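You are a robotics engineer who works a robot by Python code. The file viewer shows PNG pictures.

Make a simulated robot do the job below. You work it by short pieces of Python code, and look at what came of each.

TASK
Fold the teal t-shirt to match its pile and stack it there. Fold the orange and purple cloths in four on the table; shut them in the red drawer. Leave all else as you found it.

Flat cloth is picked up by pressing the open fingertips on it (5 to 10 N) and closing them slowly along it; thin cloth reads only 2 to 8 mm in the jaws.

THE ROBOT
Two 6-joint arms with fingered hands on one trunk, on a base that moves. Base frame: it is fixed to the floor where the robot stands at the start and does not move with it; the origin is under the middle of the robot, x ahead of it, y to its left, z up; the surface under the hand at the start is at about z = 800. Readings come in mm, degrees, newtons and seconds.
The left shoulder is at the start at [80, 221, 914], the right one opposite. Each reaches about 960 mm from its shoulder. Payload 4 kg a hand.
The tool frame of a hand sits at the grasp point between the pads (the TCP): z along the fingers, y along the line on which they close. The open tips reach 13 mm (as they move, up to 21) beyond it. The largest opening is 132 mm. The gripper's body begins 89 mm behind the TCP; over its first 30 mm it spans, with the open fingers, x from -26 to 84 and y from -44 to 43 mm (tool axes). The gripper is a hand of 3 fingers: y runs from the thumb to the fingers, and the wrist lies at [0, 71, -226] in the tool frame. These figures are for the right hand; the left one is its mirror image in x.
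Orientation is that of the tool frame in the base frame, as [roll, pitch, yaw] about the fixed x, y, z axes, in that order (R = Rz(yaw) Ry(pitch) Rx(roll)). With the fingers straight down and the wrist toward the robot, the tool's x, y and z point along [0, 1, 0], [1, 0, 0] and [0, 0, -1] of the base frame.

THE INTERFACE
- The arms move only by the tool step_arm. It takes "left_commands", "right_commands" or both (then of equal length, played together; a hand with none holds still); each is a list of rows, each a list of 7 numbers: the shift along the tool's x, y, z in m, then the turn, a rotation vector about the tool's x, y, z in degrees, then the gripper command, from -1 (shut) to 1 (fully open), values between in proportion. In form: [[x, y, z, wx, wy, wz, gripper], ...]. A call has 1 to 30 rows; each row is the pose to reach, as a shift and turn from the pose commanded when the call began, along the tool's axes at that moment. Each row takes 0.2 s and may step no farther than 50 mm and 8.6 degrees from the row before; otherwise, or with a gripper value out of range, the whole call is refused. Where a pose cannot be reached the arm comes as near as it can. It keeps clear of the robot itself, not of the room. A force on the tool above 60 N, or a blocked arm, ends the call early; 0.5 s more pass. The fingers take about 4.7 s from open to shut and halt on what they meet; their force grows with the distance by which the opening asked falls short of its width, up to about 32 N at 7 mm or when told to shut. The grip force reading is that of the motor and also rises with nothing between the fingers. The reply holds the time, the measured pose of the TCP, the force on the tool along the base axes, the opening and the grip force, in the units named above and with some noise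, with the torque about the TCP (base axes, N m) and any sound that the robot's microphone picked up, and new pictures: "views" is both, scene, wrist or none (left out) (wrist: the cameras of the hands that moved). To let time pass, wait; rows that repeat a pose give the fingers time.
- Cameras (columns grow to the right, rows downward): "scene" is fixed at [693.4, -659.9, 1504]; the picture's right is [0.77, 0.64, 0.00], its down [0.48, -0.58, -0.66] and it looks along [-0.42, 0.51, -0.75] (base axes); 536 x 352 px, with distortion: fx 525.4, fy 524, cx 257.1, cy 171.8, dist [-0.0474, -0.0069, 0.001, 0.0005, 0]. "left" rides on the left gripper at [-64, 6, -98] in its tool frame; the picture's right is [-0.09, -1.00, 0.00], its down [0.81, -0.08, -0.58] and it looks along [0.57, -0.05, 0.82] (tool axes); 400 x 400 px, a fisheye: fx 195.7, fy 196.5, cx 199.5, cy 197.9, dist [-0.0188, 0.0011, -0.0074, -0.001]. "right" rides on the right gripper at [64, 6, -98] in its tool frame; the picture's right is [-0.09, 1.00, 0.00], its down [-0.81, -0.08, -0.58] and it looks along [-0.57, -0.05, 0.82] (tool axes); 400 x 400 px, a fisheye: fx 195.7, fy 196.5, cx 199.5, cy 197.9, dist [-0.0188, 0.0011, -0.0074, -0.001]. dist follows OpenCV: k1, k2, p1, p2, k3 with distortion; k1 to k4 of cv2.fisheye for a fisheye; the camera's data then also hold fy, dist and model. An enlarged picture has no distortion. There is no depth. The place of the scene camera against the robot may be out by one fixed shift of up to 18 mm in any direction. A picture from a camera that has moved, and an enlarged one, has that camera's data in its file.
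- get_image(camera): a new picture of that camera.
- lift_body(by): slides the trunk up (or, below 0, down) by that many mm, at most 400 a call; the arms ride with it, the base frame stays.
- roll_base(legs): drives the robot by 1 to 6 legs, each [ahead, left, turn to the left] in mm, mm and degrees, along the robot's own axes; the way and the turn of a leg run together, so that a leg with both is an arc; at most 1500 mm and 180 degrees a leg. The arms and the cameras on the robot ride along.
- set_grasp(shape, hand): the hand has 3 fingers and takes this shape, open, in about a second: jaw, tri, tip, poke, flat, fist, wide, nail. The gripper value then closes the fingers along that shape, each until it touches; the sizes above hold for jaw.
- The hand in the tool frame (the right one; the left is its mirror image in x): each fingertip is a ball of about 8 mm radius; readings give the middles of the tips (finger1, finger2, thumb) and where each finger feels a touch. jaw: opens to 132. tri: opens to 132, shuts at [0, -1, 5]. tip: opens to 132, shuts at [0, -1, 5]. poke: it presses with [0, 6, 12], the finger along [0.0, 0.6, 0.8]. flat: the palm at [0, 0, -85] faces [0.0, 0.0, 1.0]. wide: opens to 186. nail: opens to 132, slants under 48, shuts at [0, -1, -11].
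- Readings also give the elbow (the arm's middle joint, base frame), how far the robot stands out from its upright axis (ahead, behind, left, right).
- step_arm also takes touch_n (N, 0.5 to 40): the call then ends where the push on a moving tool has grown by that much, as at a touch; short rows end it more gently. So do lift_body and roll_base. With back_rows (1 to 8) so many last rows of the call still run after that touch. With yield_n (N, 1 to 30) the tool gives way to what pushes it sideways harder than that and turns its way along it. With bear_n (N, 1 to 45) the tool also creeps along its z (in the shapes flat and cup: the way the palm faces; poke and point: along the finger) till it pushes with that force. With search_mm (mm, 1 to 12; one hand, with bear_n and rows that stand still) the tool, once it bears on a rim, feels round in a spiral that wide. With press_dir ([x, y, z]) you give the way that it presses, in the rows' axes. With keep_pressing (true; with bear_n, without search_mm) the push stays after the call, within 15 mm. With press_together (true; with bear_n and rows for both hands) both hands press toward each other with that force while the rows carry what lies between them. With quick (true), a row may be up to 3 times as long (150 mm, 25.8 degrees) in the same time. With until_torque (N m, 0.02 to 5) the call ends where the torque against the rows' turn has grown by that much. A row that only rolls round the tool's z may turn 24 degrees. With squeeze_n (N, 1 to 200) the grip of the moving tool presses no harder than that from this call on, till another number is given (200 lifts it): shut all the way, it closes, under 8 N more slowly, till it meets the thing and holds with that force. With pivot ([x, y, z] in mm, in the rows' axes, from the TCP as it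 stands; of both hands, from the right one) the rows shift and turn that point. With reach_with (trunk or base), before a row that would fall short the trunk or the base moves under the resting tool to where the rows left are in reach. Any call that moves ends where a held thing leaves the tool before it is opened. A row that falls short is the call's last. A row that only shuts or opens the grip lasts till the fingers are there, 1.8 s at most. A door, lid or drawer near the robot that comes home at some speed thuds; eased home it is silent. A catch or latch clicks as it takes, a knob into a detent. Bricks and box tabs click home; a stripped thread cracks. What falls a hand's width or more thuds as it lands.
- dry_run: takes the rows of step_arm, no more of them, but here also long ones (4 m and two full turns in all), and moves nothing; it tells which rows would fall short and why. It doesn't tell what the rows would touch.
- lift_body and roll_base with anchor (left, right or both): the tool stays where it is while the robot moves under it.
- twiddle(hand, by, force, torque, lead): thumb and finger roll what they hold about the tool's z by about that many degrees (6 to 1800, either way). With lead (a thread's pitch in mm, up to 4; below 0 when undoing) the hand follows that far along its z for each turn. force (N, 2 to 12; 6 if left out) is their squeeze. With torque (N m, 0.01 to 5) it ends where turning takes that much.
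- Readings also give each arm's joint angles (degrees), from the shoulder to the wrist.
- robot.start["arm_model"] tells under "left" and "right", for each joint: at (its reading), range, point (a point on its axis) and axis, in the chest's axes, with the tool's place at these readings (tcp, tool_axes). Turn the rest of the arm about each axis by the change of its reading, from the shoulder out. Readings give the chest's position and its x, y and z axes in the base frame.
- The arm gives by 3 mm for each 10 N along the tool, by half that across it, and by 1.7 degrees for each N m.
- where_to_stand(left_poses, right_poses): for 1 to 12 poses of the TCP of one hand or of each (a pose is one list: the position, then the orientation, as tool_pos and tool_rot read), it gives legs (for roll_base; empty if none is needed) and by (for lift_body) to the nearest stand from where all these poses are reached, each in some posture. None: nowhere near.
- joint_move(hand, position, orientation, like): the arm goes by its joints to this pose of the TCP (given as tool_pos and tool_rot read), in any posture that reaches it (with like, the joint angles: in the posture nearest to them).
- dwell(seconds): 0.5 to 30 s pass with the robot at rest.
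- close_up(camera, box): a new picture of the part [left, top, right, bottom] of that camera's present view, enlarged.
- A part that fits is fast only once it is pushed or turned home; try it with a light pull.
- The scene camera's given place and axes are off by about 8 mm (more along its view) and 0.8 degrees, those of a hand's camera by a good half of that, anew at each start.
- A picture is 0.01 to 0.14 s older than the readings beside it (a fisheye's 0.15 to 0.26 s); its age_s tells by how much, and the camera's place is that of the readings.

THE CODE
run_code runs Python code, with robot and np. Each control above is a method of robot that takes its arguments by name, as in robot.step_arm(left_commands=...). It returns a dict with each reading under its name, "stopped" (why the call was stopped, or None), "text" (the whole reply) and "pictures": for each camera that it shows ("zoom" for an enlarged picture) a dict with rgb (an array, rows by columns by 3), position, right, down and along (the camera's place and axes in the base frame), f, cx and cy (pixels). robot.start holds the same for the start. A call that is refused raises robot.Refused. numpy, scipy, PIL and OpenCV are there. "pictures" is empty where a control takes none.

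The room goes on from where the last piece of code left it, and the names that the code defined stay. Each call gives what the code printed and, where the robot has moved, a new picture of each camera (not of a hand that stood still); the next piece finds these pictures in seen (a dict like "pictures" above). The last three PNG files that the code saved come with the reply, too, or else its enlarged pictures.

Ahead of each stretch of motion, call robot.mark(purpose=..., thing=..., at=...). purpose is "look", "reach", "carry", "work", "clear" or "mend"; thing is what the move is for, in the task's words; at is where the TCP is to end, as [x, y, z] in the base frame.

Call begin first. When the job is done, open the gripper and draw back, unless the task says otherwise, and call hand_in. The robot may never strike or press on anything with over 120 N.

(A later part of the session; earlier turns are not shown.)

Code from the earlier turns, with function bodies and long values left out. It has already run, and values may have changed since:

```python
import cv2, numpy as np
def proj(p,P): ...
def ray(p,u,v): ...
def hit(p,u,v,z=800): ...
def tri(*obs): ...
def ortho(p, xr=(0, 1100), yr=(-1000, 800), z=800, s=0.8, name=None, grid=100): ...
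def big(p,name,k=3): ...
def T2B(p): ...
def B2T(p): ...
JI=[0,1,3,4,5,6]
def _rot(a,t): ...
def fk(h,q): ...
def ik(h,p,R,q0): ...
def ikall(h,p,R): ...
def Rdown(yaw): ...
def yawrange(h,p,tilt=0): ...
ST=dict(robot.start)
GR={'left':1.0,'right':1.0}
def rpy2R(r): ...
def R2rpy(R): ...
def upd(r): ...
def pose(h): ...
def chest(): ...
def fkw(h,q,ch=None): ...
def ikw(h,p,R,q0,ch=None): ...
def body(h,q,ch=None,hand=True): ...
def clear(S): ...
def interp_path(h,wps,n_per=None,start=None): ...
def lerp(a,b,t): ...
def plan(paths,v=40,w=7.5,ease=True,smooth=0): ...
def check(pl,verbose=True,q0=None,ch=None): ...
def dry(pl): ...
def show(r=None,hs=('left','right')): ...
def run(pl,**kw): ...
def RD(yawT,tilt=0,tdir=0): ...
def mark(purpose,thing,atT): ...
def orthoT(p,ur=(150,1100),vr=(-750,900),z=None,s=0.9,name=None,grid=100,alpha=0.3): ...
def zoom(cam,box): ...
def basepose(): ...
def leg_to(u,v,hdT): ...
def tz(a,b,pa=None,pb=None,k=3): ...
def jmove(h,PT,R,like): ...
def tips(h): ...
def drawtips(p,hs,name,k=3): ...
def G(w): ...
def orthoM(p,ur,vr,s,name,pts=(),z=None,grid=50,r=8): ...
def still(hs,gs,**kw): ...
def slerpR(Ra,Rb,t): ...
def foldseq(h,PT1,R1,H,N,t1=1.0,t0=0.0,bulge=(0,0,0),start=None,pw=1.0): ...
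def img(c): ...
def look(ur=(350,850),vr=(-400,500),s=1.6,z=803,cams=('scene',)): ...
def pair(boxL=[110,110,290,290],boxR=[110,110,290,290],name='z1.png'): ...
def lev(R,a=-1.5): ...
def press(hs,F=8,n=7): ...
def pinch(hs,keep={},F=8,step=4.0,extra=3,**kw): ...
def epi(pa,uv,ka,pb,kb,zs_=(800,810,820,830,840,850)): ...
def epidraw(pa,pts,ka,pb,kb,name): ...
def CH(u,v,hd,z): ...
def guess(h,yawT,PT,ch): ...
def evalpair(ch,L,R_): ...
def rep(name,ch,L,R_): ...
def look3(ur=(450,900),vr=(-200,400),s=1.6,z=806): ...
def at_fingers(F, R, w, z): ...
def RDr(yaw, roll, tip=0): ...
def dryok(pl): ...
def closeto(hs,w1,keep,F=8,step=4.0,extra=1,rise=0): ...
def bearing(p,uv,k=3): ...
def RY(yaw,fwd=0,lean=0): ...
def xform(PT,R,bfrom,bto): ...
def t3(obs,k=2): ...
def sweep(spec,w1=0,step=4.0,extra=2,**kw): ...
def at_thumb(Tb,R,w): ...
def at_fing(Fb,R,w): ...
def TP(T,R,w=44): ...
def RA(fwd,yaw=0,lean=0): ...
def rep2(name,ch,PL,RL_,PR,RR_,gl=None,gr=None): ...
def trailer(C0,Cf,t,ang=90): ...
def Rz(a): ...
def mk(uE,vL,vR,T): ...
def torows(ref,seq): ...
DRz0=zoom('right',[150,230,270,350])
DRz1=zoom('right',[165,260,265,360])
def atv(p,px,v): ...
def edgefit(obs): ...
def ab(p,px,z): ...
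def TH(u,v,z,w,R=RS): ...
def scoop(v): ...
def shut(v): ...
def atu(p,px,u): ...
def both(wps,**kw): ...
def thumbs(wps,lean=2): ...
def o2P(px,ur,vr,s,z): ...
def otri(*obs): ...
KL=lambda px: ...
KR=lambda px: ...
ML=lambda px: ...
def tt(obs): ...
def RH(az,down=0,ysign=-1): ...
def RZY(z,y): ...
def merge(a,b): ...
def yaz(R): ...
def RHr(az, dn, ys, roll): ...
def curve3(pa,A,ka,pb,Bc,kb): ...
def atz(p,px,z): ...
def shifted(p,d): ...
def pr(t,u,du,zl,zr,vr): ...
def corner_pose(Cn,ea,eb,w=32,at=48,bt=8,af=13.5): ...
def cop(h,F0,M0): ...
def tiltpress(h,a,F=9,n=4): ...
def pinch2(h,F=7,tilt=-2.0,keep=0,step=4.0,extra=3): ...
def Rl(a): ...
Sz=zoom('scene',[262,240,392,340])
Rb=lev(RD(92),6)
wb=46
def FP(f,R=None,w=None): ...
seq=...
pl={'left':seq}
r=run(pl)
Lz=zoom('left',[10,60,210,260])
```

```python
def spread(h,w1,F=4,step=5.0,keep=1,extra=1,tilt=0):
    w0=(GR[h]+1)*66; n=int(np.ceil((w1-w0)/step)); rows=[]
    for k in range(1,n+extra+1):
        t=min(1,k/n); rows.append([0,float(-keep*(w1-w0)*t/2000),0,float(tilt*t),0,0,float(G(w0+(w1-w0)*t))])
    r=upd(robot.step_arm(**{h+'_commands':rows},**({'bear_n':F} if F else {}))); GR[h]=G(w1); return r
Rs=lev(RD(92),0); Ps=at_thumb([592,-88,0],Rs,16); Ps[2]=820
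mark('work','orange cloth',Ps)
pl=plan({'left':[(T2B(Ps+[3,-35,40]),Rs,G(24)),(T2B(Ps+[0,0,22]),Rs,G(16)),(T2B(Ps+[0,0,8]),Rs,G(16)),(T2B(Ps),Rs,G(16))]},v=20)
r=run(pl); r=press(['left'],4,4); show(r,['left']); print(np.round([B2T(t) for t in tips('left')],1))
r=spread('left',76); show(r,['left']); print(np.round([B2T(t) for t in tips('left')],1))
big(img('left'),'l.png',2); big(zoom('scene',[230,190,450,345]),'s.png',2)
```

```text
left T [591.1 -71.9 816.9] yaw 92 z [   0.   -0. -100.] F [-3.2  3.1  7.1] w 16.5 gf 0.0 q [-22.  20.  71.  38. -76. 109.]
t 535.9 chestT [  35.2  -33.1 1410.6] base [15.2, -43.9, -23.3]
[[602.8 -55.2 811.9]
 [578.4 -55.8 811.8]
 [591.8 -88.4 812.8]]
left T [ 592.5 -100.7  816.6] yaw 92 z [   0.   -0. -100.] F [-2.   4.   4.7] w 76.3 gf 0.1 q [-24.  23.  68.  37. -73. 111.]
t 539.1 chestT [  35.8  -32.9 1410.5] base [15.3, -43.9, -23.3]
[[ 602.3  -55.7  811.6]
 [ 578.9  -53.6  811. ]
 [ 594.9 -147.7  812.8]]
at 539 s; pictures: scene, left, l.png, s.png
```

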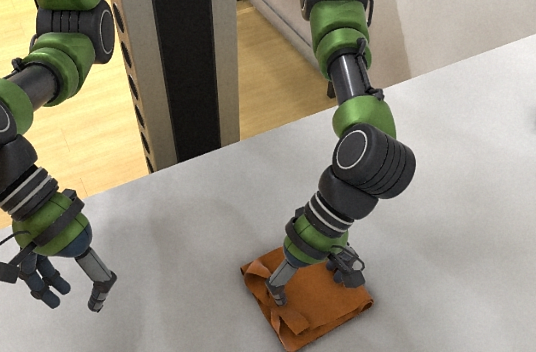

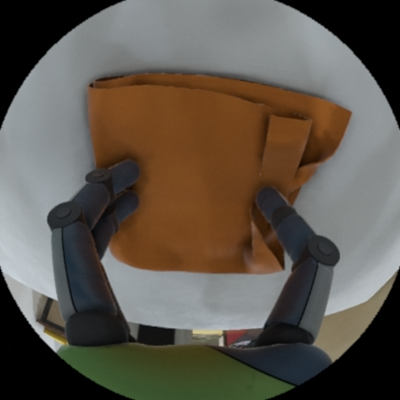

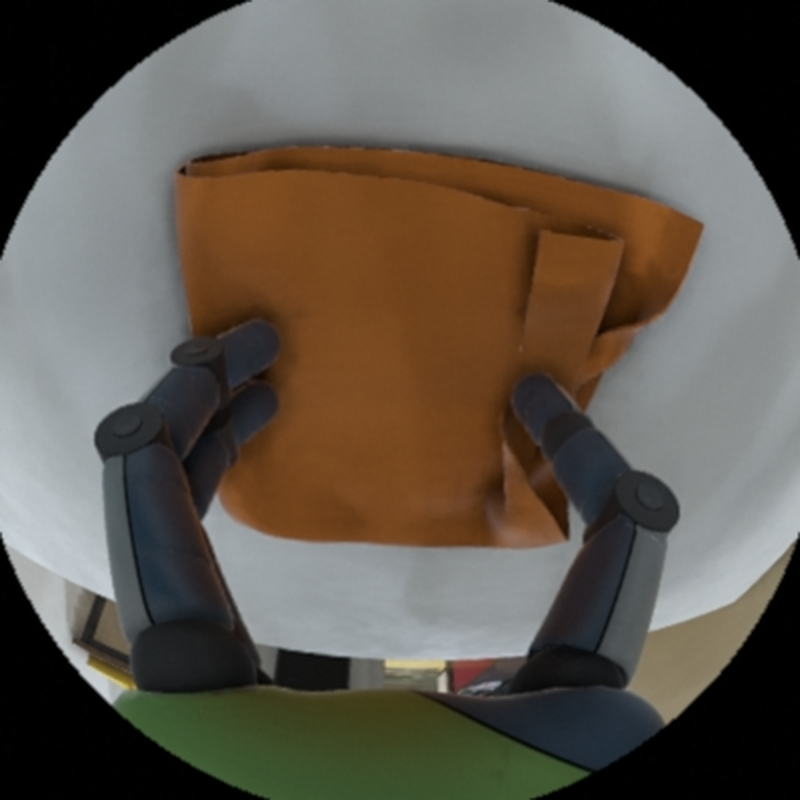

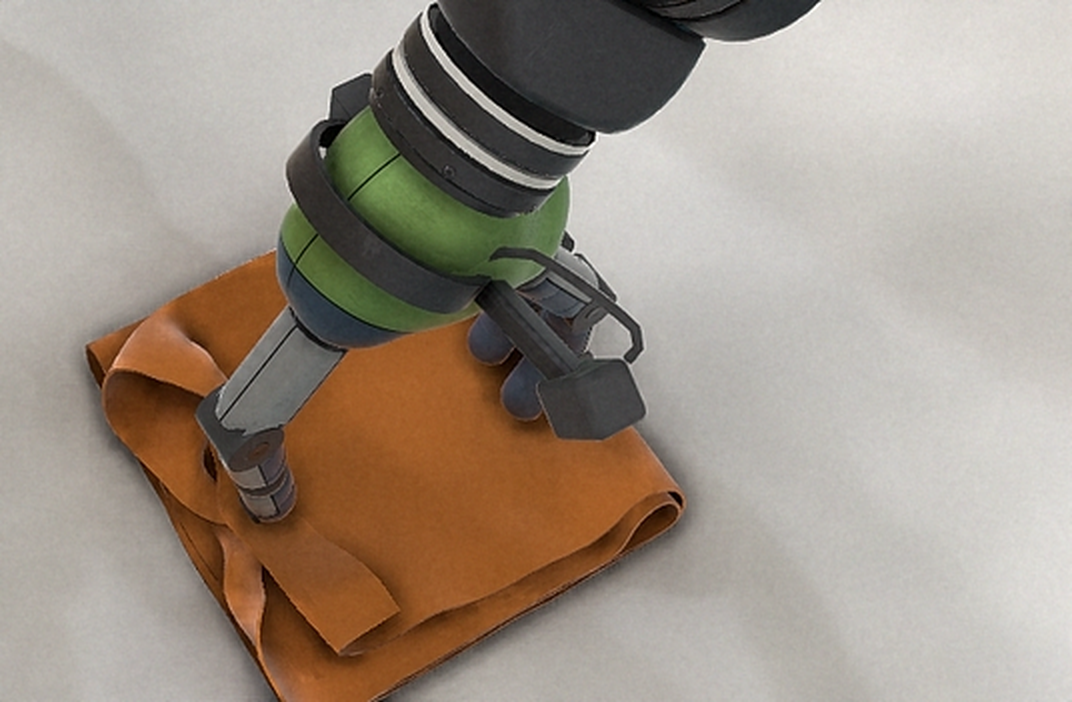

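```python
orthoM(img('left'),ur=(480,690),vr=(-220,0),s=4.5,name='o1.png',pts=[B2T(t) for t in tips('left')],z=810)
Rs=lev(RD(92),4.5); Ps=at_thumb([612,-141,0],Rs,16); Ps[2]=821
p0=B2T(pose('left')[0]); mark('mend','orange cloth',Ps)
pl={'left':[(T2B(p0+[0,0,8]),pose('left')[1],G(76)),(T2B(p0+[3,-3,20]),Rs,G(66)),(T2B(Ps+[-8,10,20]),Rs,G(40)),(T2B(Ps+[0,0,20]),Rs,G(16)),(T2B(Ps+[0,0,20]),Rs,G(16))]}
r=run(pl); F0=np.array(ST['left_ft_force']); M0=np.array(ST['left_moment']); print(ST['left_gripper_width'])
r=run({'left':[(T2B(Ps+[0,0,8]),Rs,G(16)),(T2B(Ps),Rs,G(16))]}); r=press(['left'],5,4); print(cop('left',F0,M0),np.round([B2T(t) for t in tips('left')],1))
big(img('left'),'l.png',2)
```

```text
17.6
[  8.  -11.4   9.6] [[ 623.3 -109.3  811.4]
 [ 599.4 -109.6  810.9]
 [ 613.  -141.   814.3]]
at 543 s; pictures: scene, left, o1.png, l.png
```

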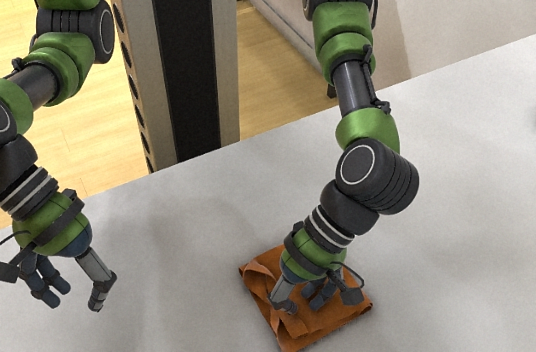

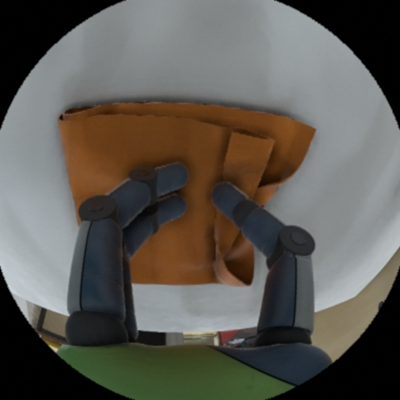

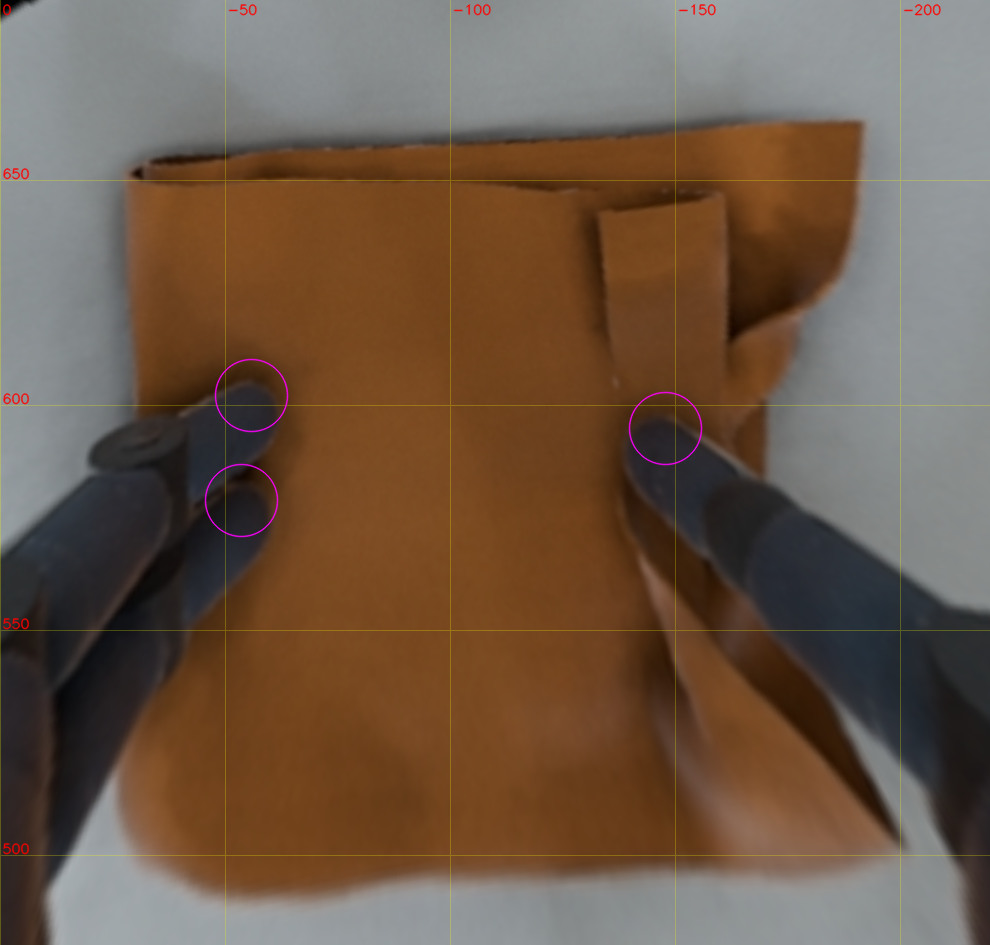

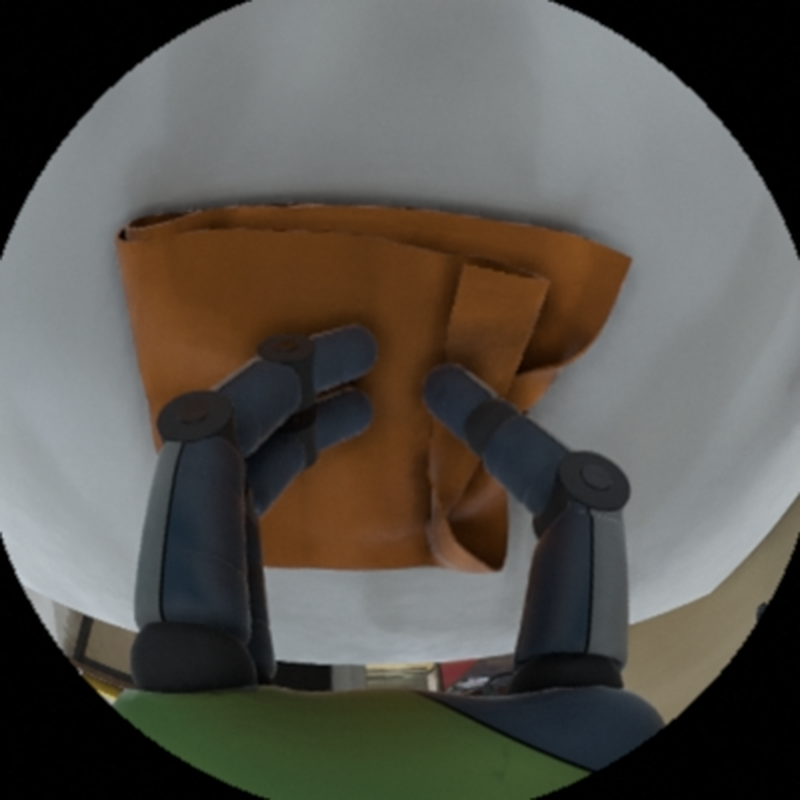

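```python
r=spread('left',74,F=5,tilt=-1.8); print(cop('left',F0,M0),np.round([B2T(t) for t in tips('left')],1))
big(img('left'),'l.png',2); big(zoom('scene',[200,210,420,352]),'s.png',2)
```

```text
[ 5.2 -0.3 41.8] [[ 623.7 -106.   811.2]
 [ 599.8 -106.6  811.6]
 [ 615.  -199.3  816.9]]
at 546 s; pictures: scene, left, l.png, s.png
```

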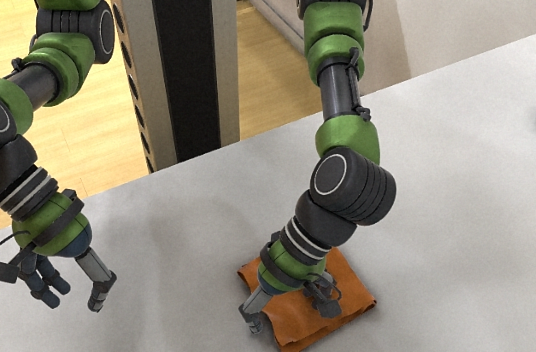

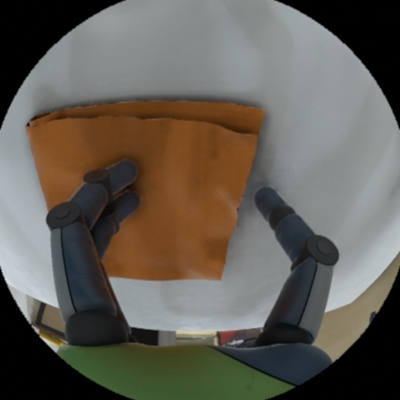

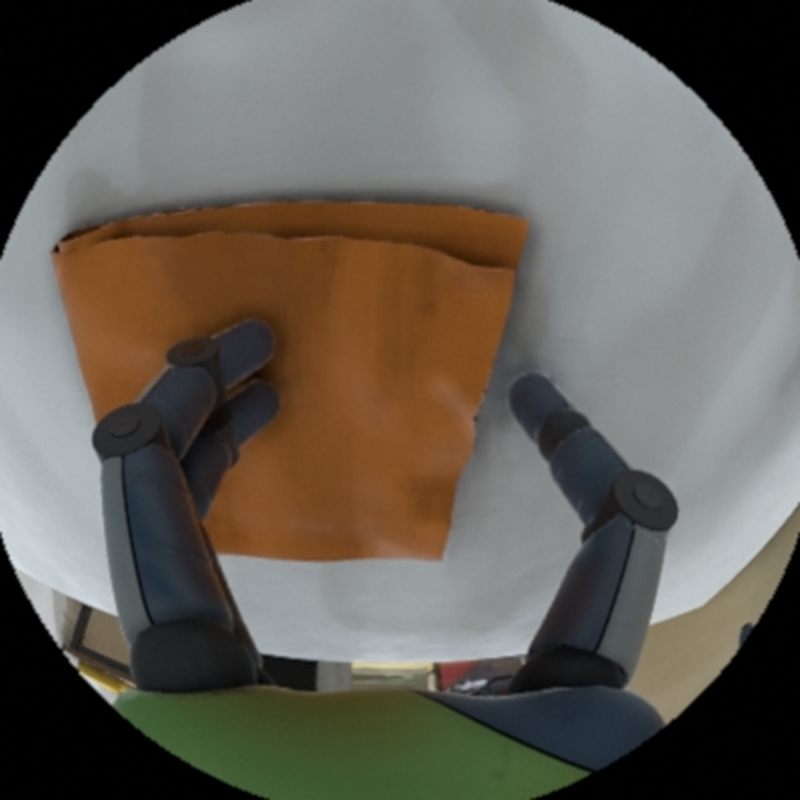

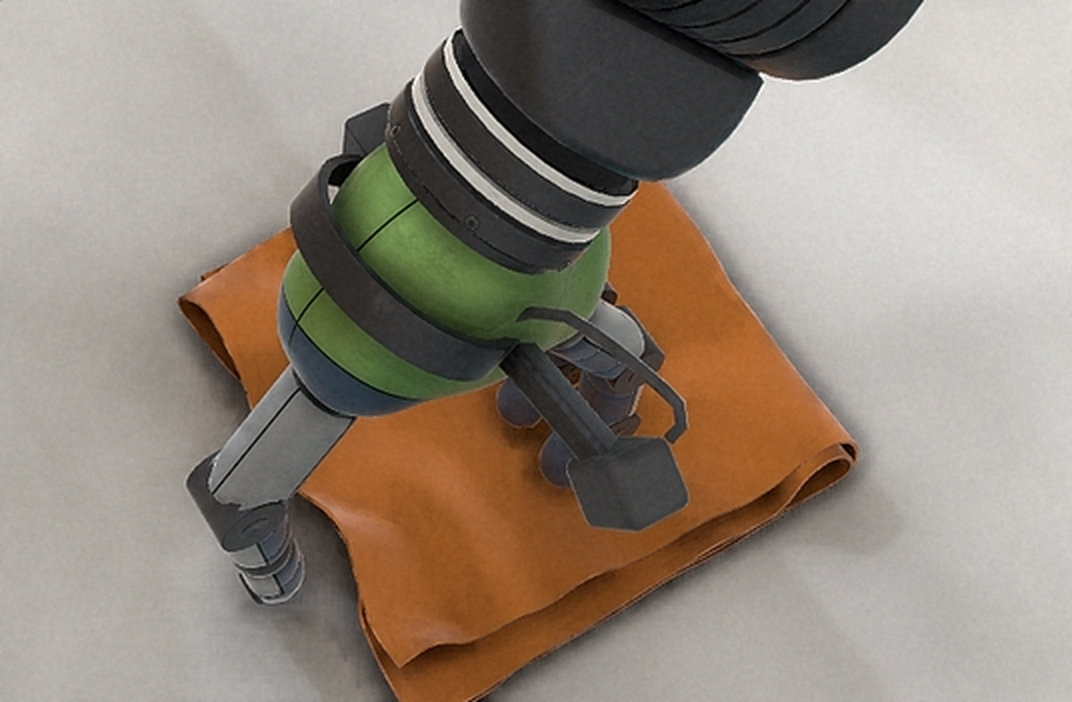

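```python
big(DRz0,'a.png',2); big(DRz1,'b.png',2)
print(B2T(np.array(DRz0['position'])),B2T(np.array(DRz1['position'])))
orthoM(img('left'),ur=(480,690),vr=(-220,0),s=4,name='o1.png',pts=[],z=808)
```

```text
[105.3 246.3 936.7] [ 82.2 247.5 847.8]
at 546 s; pictures: a.png, b.png, o1.png
```

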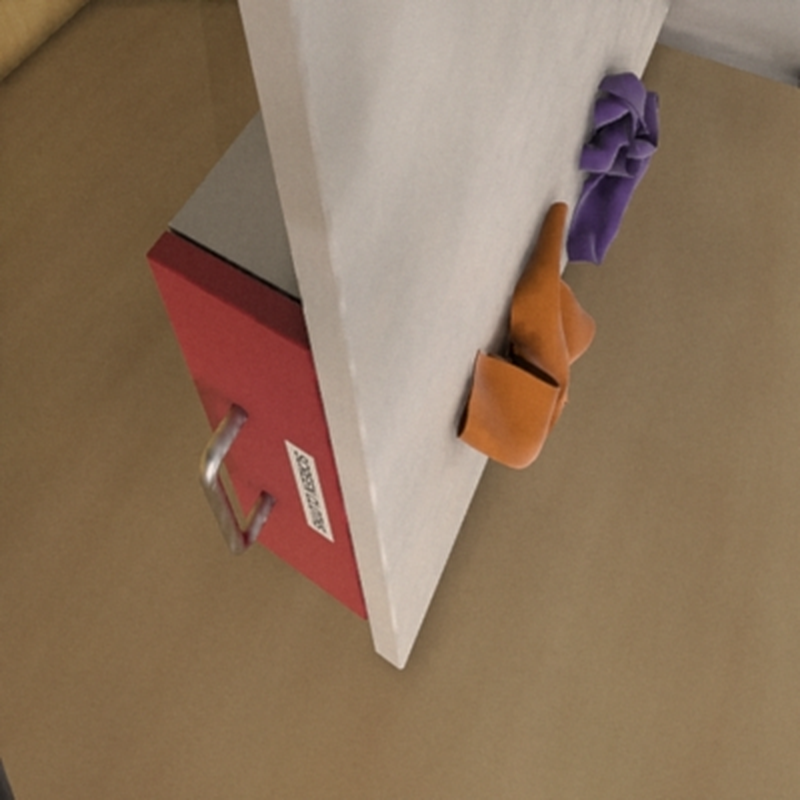

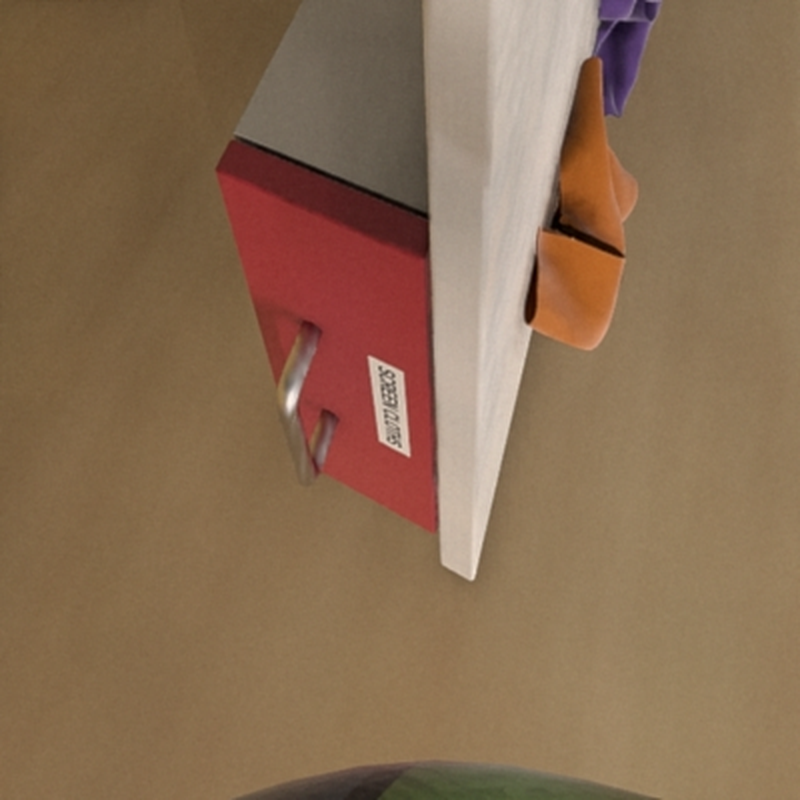

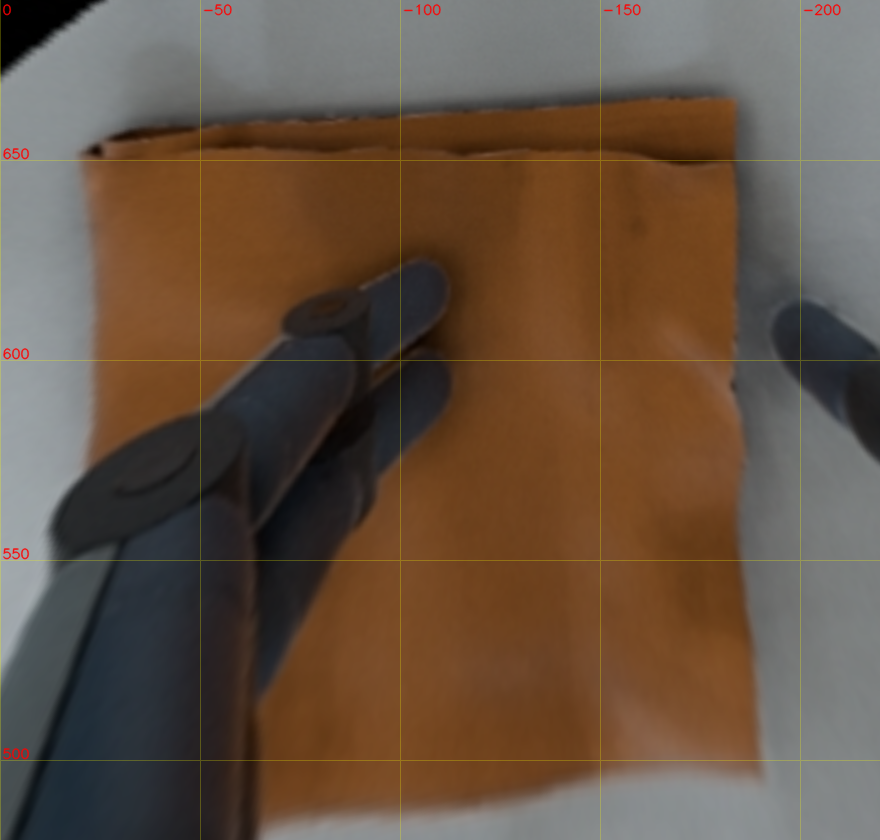

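```python
for n,a,b in (('front bottom-left',(148,257),(216,170)),('front bottom-left back',(167,231),(233,139)),('handle root L',(238,413),(311,330)),('handle root R',(268,498),(329,417)),('bar L',(209,473),(289,402)),('bar R',(238,546),(307,478)),('top right',(367,619),(436,531)),('table corner top',(403,668),(474,579)),('table corner bottom',(377,652),(443,565))):
    print(n,t3([(DRz0,a),(DRz1,b)]))
print(atu(DRz1,(428/2,256/2),266))
```

```text
front bottom-left (array([ 264., -210.,  669.]), array([1., 1.]))
front bottom-left back (array([ 279., -205.,  671.]), array([0.8, 0.8]))
handle root L (array([ 259., -339.,  712.]), array([1., 1.]))
handle root R (array([ 260., -475.,  712.]), array([0.8, 0.8]))
bar L (array([ 225., -346.,  714.]), array([0.9, 0.9]))
bar R (array([ 224., -462.,  714.]), array([0.3, 0.3]))
top right (array([ 262., -602.,  782.]), array([1.4, 1.4]))
table corner top (array([ 261., -660.,  810.]), array([1.2, 1.2]))
table corner bottom (array([ 260., -663.,  788.]), array([1.2, 1.2]))
[ 266. -202.  779.]
at 546 s; pictures: none, as the robot has not moved
```

```python
ch=chest(); qL=np.array(ST['left_joint angles']); qR=np.array(ST['right_joint angles'])
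for base in ((35,-33),(35,-240),(-40,-240)):
    c=CH(base[0],base[1],0,1410)
    for h,P,yaw,q0 in (('left',[300,-320,816],92,qL),('left',[300,-320,816],110,qL),('right',[300,-320,816],-135,qR),('right',[560,-105,816],-135,qR)):
        q,e=ikw(h,T2B(P),RD(yaw),q0,c); print(base,h,P,yaw,round(e),q[JI].round())
pl=plan({'left':[(T2B([560,-105,830]),RD(92),None),(T2B([300,-320,816]),RD(92),None)]}); print(dryok(pl))
```

```text
(35, -33) left [300, -320, 816] 92 0 [-67.  15.  79.  16. -57. 155.]
(35, -33) left [300, -320, 816] 110 17 [-68.  14.  80.   7. -54. 172.]
(35, -33) right [300, -320, 816] -135 0 [ 40. -31. 123.  40. -88.  94.]
(35, -33) right [560, -105, 816] -135 0 [-14.   4.  92.  22. -63. 145.]
(35, -240) left [300, -320, 816] 92 0 [-51. -13. 110.  25. -65. 139.]
(35, -240) left [300, -320, 816] 110 0 [-55. -15. 112.  11. -58. 163.]
(35, -240) right [300, -320, 816] -135 0 [-33. -34. 124.  10. -51. 165.]
(35, -240) right [560, -105, 816] -135 0 [-38.  19.  73.   6. -52. 171.]
(-40, -240) left [300, -320, 816] 92 0 [-42.  -5. 103.  30. -70. 130.]
(-40, -240) left [300, -320, 816] 110 0 [-45.  -7. 105.  18. -62. 151.]
(-40, -240) right [300, -320, 816] -135 0 [-23. -23. 118.  17. -58. 154.]
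(-40, -240) right [560, -105, 816] -135 0 [-33.  31.  54.  11. -46. 163.]
True
at 546 s; pictures: scene
```

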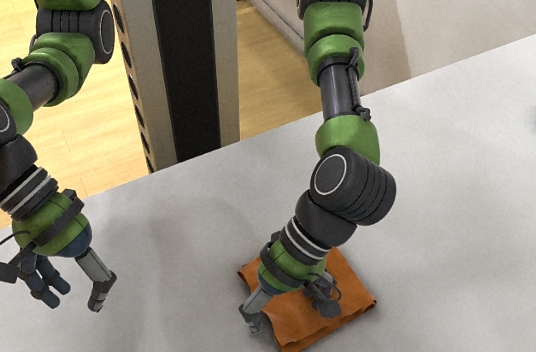

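```python
pL=B2T(pose('left')[0]); RRs=lev(RD(-132),-2.2); Ps=np.array([592,-108,821.])
a=plan({'left':[(T2B(pL+[0,0,25]),None,None),(T2B(pL+[-10,90,80]),RD(105,5,0),G(50)),(T2B([500,170,990]),RD(130,12,0),G(36))]},v=42,smooth=1)
b=plan({'right':[(T2B([535,-370,925]),None,G(44)),(T2B([575,-230,905]),RRs,G(50)),(T2B(Ps+[0,-8,40]),RRs,None),(T2B(Ps+[0,0,8]),RRs,None),(T2B(Ps),RRs,None)]},v=30,smooth=1)
b['right']=[(*pose('right'),GR['right'])]*2+b['right']
pl=merge(a,b); check(pl)
if dryok(pl):
    mark('reach','orange cloth',Ps); r=run(pl); show(r)
    r=press(['right'],4,4); show(r,['right'])
    orthoM(img('right'),ur=(470,690),vr=(-220,0),s=4,name='o1.png',pts=[B2T(t) for t in tips('right')],z=809); big(img('scene'),'s.png',2)
```

```text
left rows 15 ikerr 0.0 jump 11 clear {'table': 113, 'wallL': 532, 'wallR': 474, 'wallB': 356} 
   qmin [-27.  -6.  61.  29. -89. 112.] qmax [  7.  29. 132.  39. -70. 131.] end [  7.  -6. 132.  34. -89. 130.]
right rows 15 ikerr 0.0 jump 5 clear {'table': 95, 'wallL': 876, 'wallR': 165, 'wallB': 393} 
   qmin [-13.  -1.  86.  23. -88. 108.] qmax [ 30.  10. 114.  40. -66. 142.] end [-13.  10.  86.  23. -66. 141.]
   arm-arm 111
left T [500.3 172.1 985.7] yaw 129 z [ 21.  -1. -98.] F [-2.2  1.3  0. ] w 35.0 gf 0.0 q [  8.  -7. 132.  34. -88. 130.]
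right T [ 591.4 -106.8  820.9] yaw -132 z [  -3.   -3. -100.] F [-0.  -0.4  0.9] w 48.6 gf 0.0 q [-13.  10.  87.  23. -66. 141.]
t 550.6 chestT [  36.   -31.6 1410.5] base [15.3, -43.9, -23.3]
right T [ 591.8 -106.8  818. ] yaw -132 z [  -2.   -3. -100.] F [-0.  -0.7  4.2] w 48.6 gf 0.1 q [-13.  10.  86.  23. -65. 141.]
t 551.7 chestT [  35.6  -31.7 1410.5] base [15.3, -43.9, -23.3]
at 552 s; pictures: scene, right, left, o1.png, s.png
```

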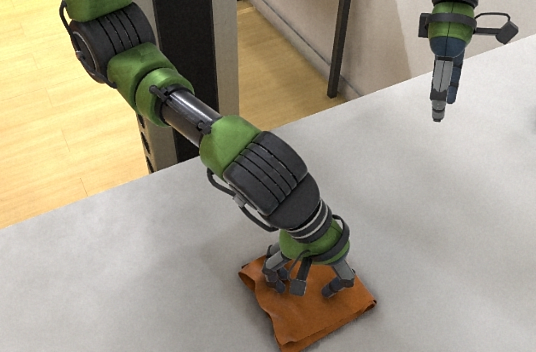

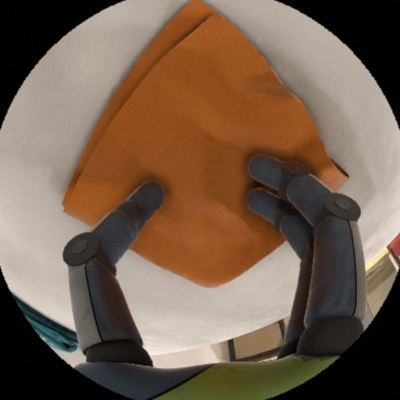

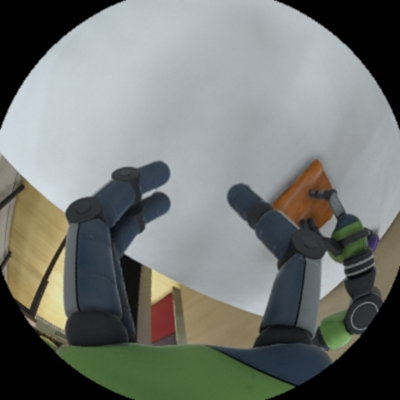

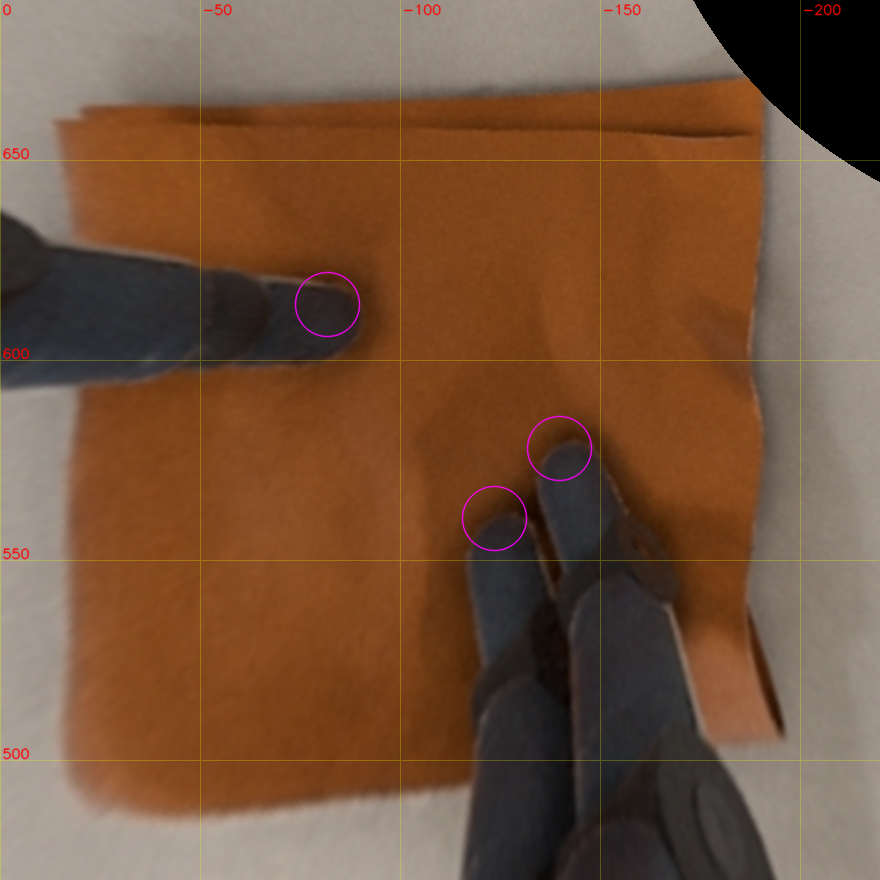

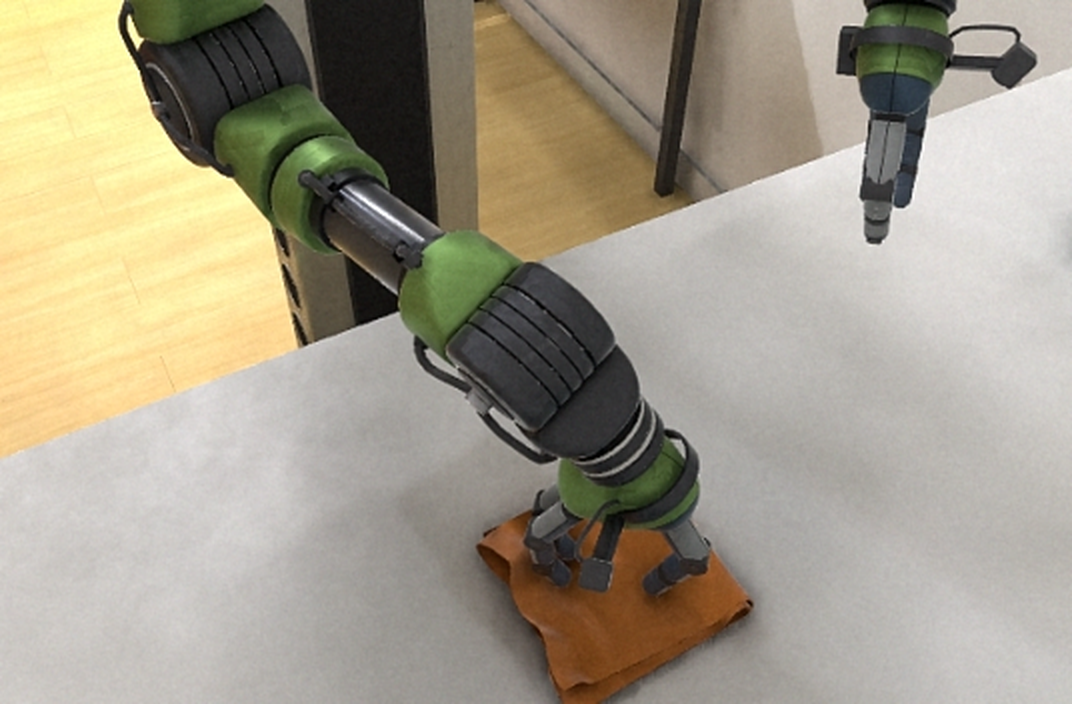

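```python
pR,RR0=pose('right'); pR=B2T(pR); E=np.array([314,-322,pR[2]-1]); RRe=Rz(-3)@RR0
pl=plan({'right':[(T2B(E),RRe,None)]},v=20); check(pl)
if dryok(pl):
    mark('carry','orange cloth',E); r=run(pl,bear_n=4); show(r,['right'])
    orthoM(img('right'),ur=(190,420),vr=(-440,-210),s=4,name='o1.png',pts=[B2T(t) for t in tips('right')],z=809); big(img('scene'),'s.png',2); big(img('right'),'r.png',2)
```

```text
right rows 19 ikerr 0.0 jump 5 clear {'table': 91, 'wallL': 880, 'wallR': 233, 'wallB': 401} 
   qmin [-12. -29.  87.  23. -87.  99.] qmax [ 36.   9. 122.  38. -66. 140.] end [ 36. -29. 122.  38. -87.  99.]
right hand would fall short: row 15, 16, 17, 18, 19 (row 15: the arm would meet the robot's body; short by 12.0 mm and 0.0 degrees; the last pose is in reach with the trunk moved by 150.0 mm; with reach_with the robot looks for a place from which the rows are in reach)
right fingertips at the last pose, as now bent (base frame): [[137.0, -442.0, 813.0], [128.0, -420.0, 813.0], [195.0, -406.0, 812.0]]
at 552 s; pictures: scene
```

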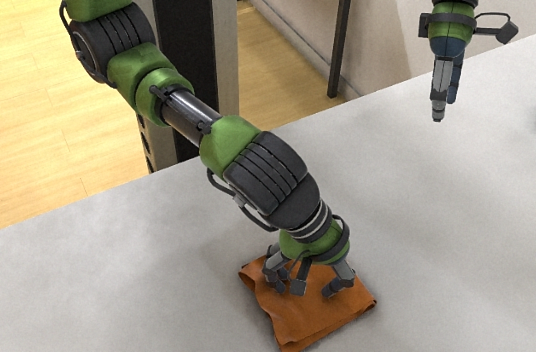

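```python
E=np.array([314,-482,pR[2]-1])
pl=plan({'right':[(T2B([450,-350,pR[2]]),slerpR(RR0,RRe,0.6),None),(T2B(E),RRe,None)]},v=22,smooth=2); check(pl)
if dryok(pl):
    mark('carry','orange cloth',E); r=run(pl,bear_n=4); show(r,['right'])
    orthoM(img('right'),ur=(190,420),vr=(-600,-370),s=4,name='o1.png',pts=[B2T(t) for t in tips('right')],z=809); big(img('scene'),'s.png',2); big(img('right'),'r.png',2)
```

```text
right rows 23 ikerr 0.0 jump 4 clear {'table': 91, 'wallL': 887, 'wallR': 73, 'wallB': 401} 
   qmin [ -12.  -12.   88.   24. -106.   83.] qmax [ 60.   9. 109.  38. -66. 140.] end [  60.  -10.  108.   38. -106.   83.]
right T [ 313.3 -482.1  818. ] yaw -135 z [  -3.   -2. -100.] F [0.7 0.4 2.2] w 49.5 gf 0.1 q [  60.  -10.  108.   38. -106.   83.]
t 557.1 chestT [  34.9  -32.3 1410.5] base [15.3, -43.9, -23.3]
at 557 s; pictures: scene, right, o1.png, s.png, r.png
```

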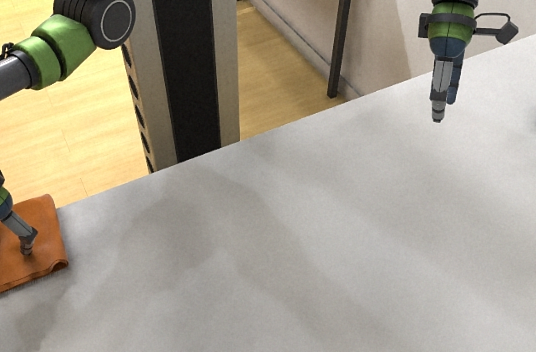

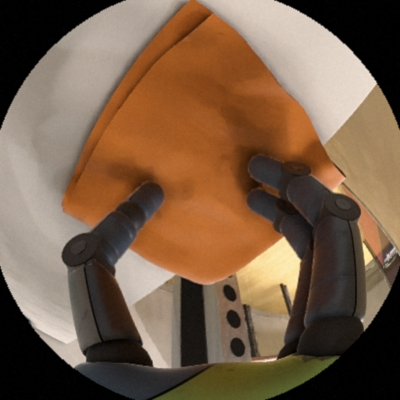

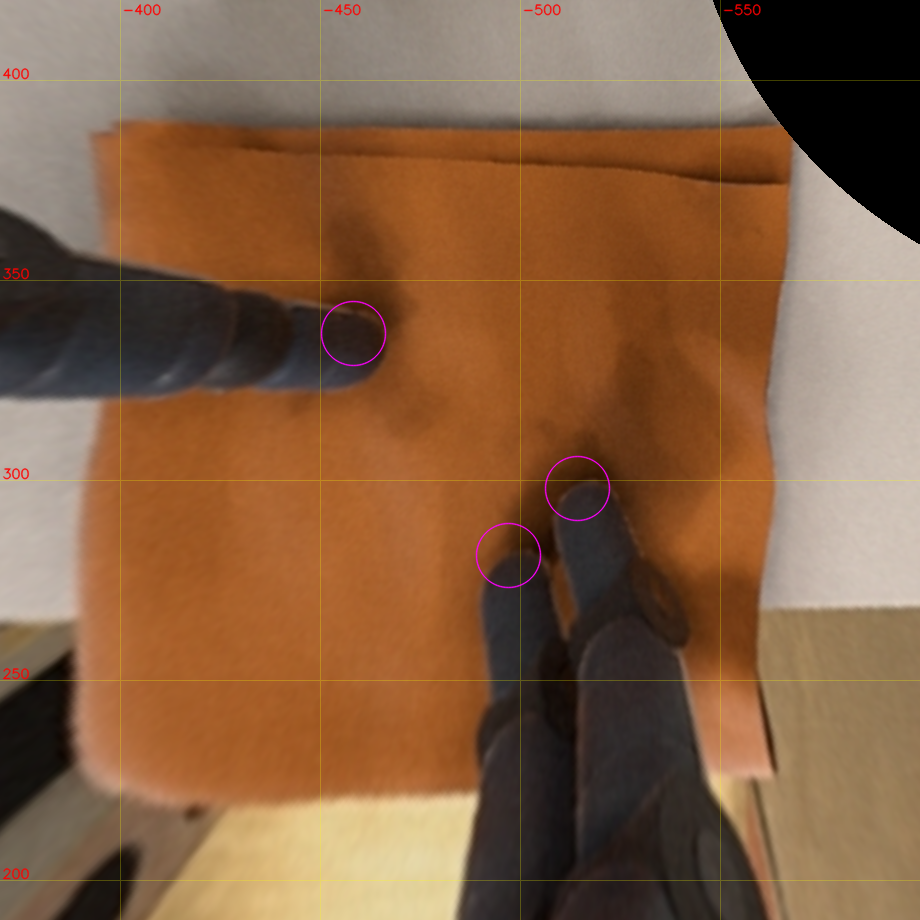

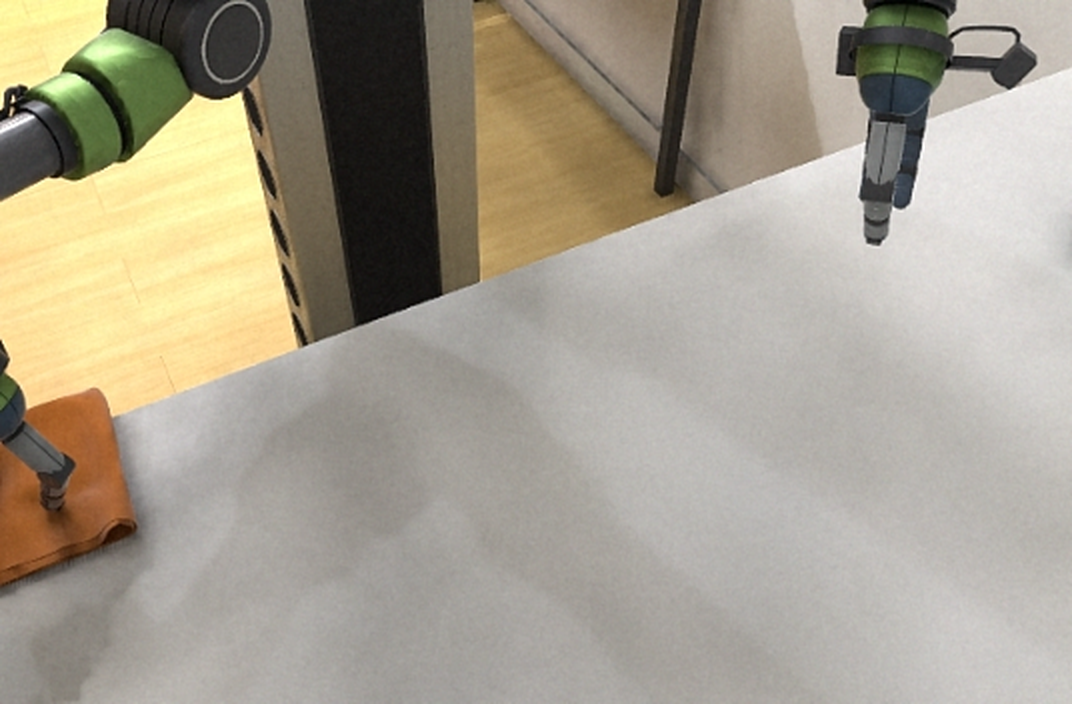

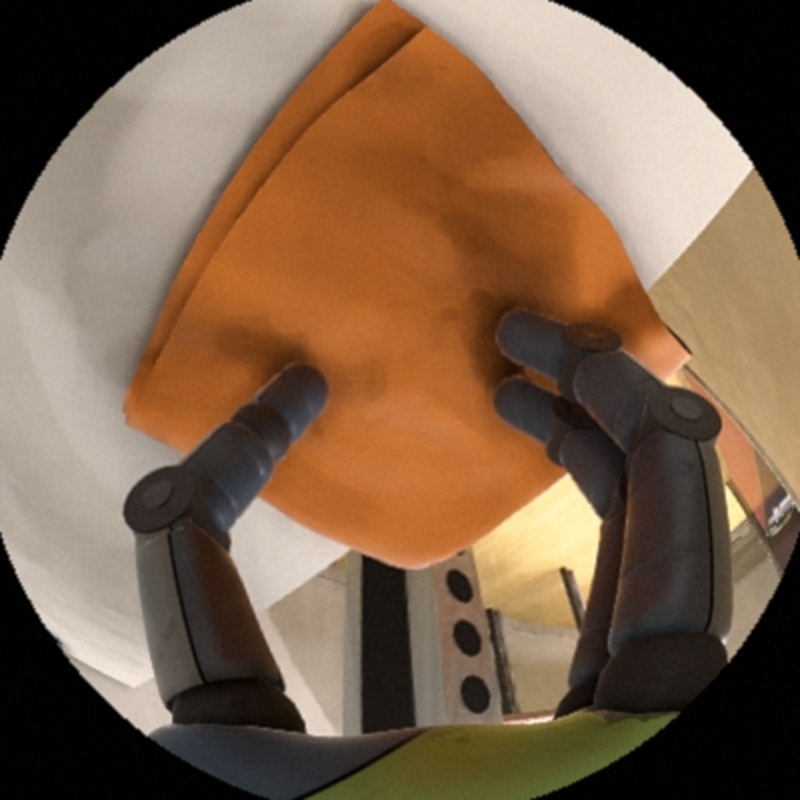

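```python
pR,RR0=pose('right'); pR=B2T(pR); RRv=RD(-140,8,-20)
pl=plan({'right':[(T2B(pR+[0,0,30]),None,None),(T2B([450,-485,920]),slerpR(RR0,RRv,0.5),G(36)),(T2B([620,-500,940]),RRv,G(30))]},v=40,smooth=1); check(pl)
if dryok(pl):
    mark('reach','purple cloth',[620,-500,940]); r=run(pl); show(r,['right'])
    P1=img('right'); big(P1,'r.png',2); Pz1=zoom('right',[70,20,310,260]); big(Pz1,'a.png',3)
    orthoM(P1,ur=(560,860),vr=(-670,-390),s=3.4,name='o1.png',pts=[],z=815)
```

```text
right rows 11 ikerr 0.0 jump 5 clear {'table': 111, 'wallL': 986, 'wallR': 65, 'wallB': 389} 
   qmin [  33.   -9.   88.   39. -109.   86.] qmax [ 59.  22. 113.  42. -89. 111.] end [ 33.  22.  88.  40. -89. 111.]
right T [ 620.  -499.8  940.6] yaw -140 z [ 13.  -5. -99.] F [ 0.6 -0.2  0.8] w 30.6 gf 0.0 q [ 33.  22.  89.  40. -89. 111.]
t 560.5 chestT [  36.2  -33.  1410.5] base [15.3, -43.9, -23.3]
at 561 s; pictures: scene, right, r.png, a.png, o1.png
```

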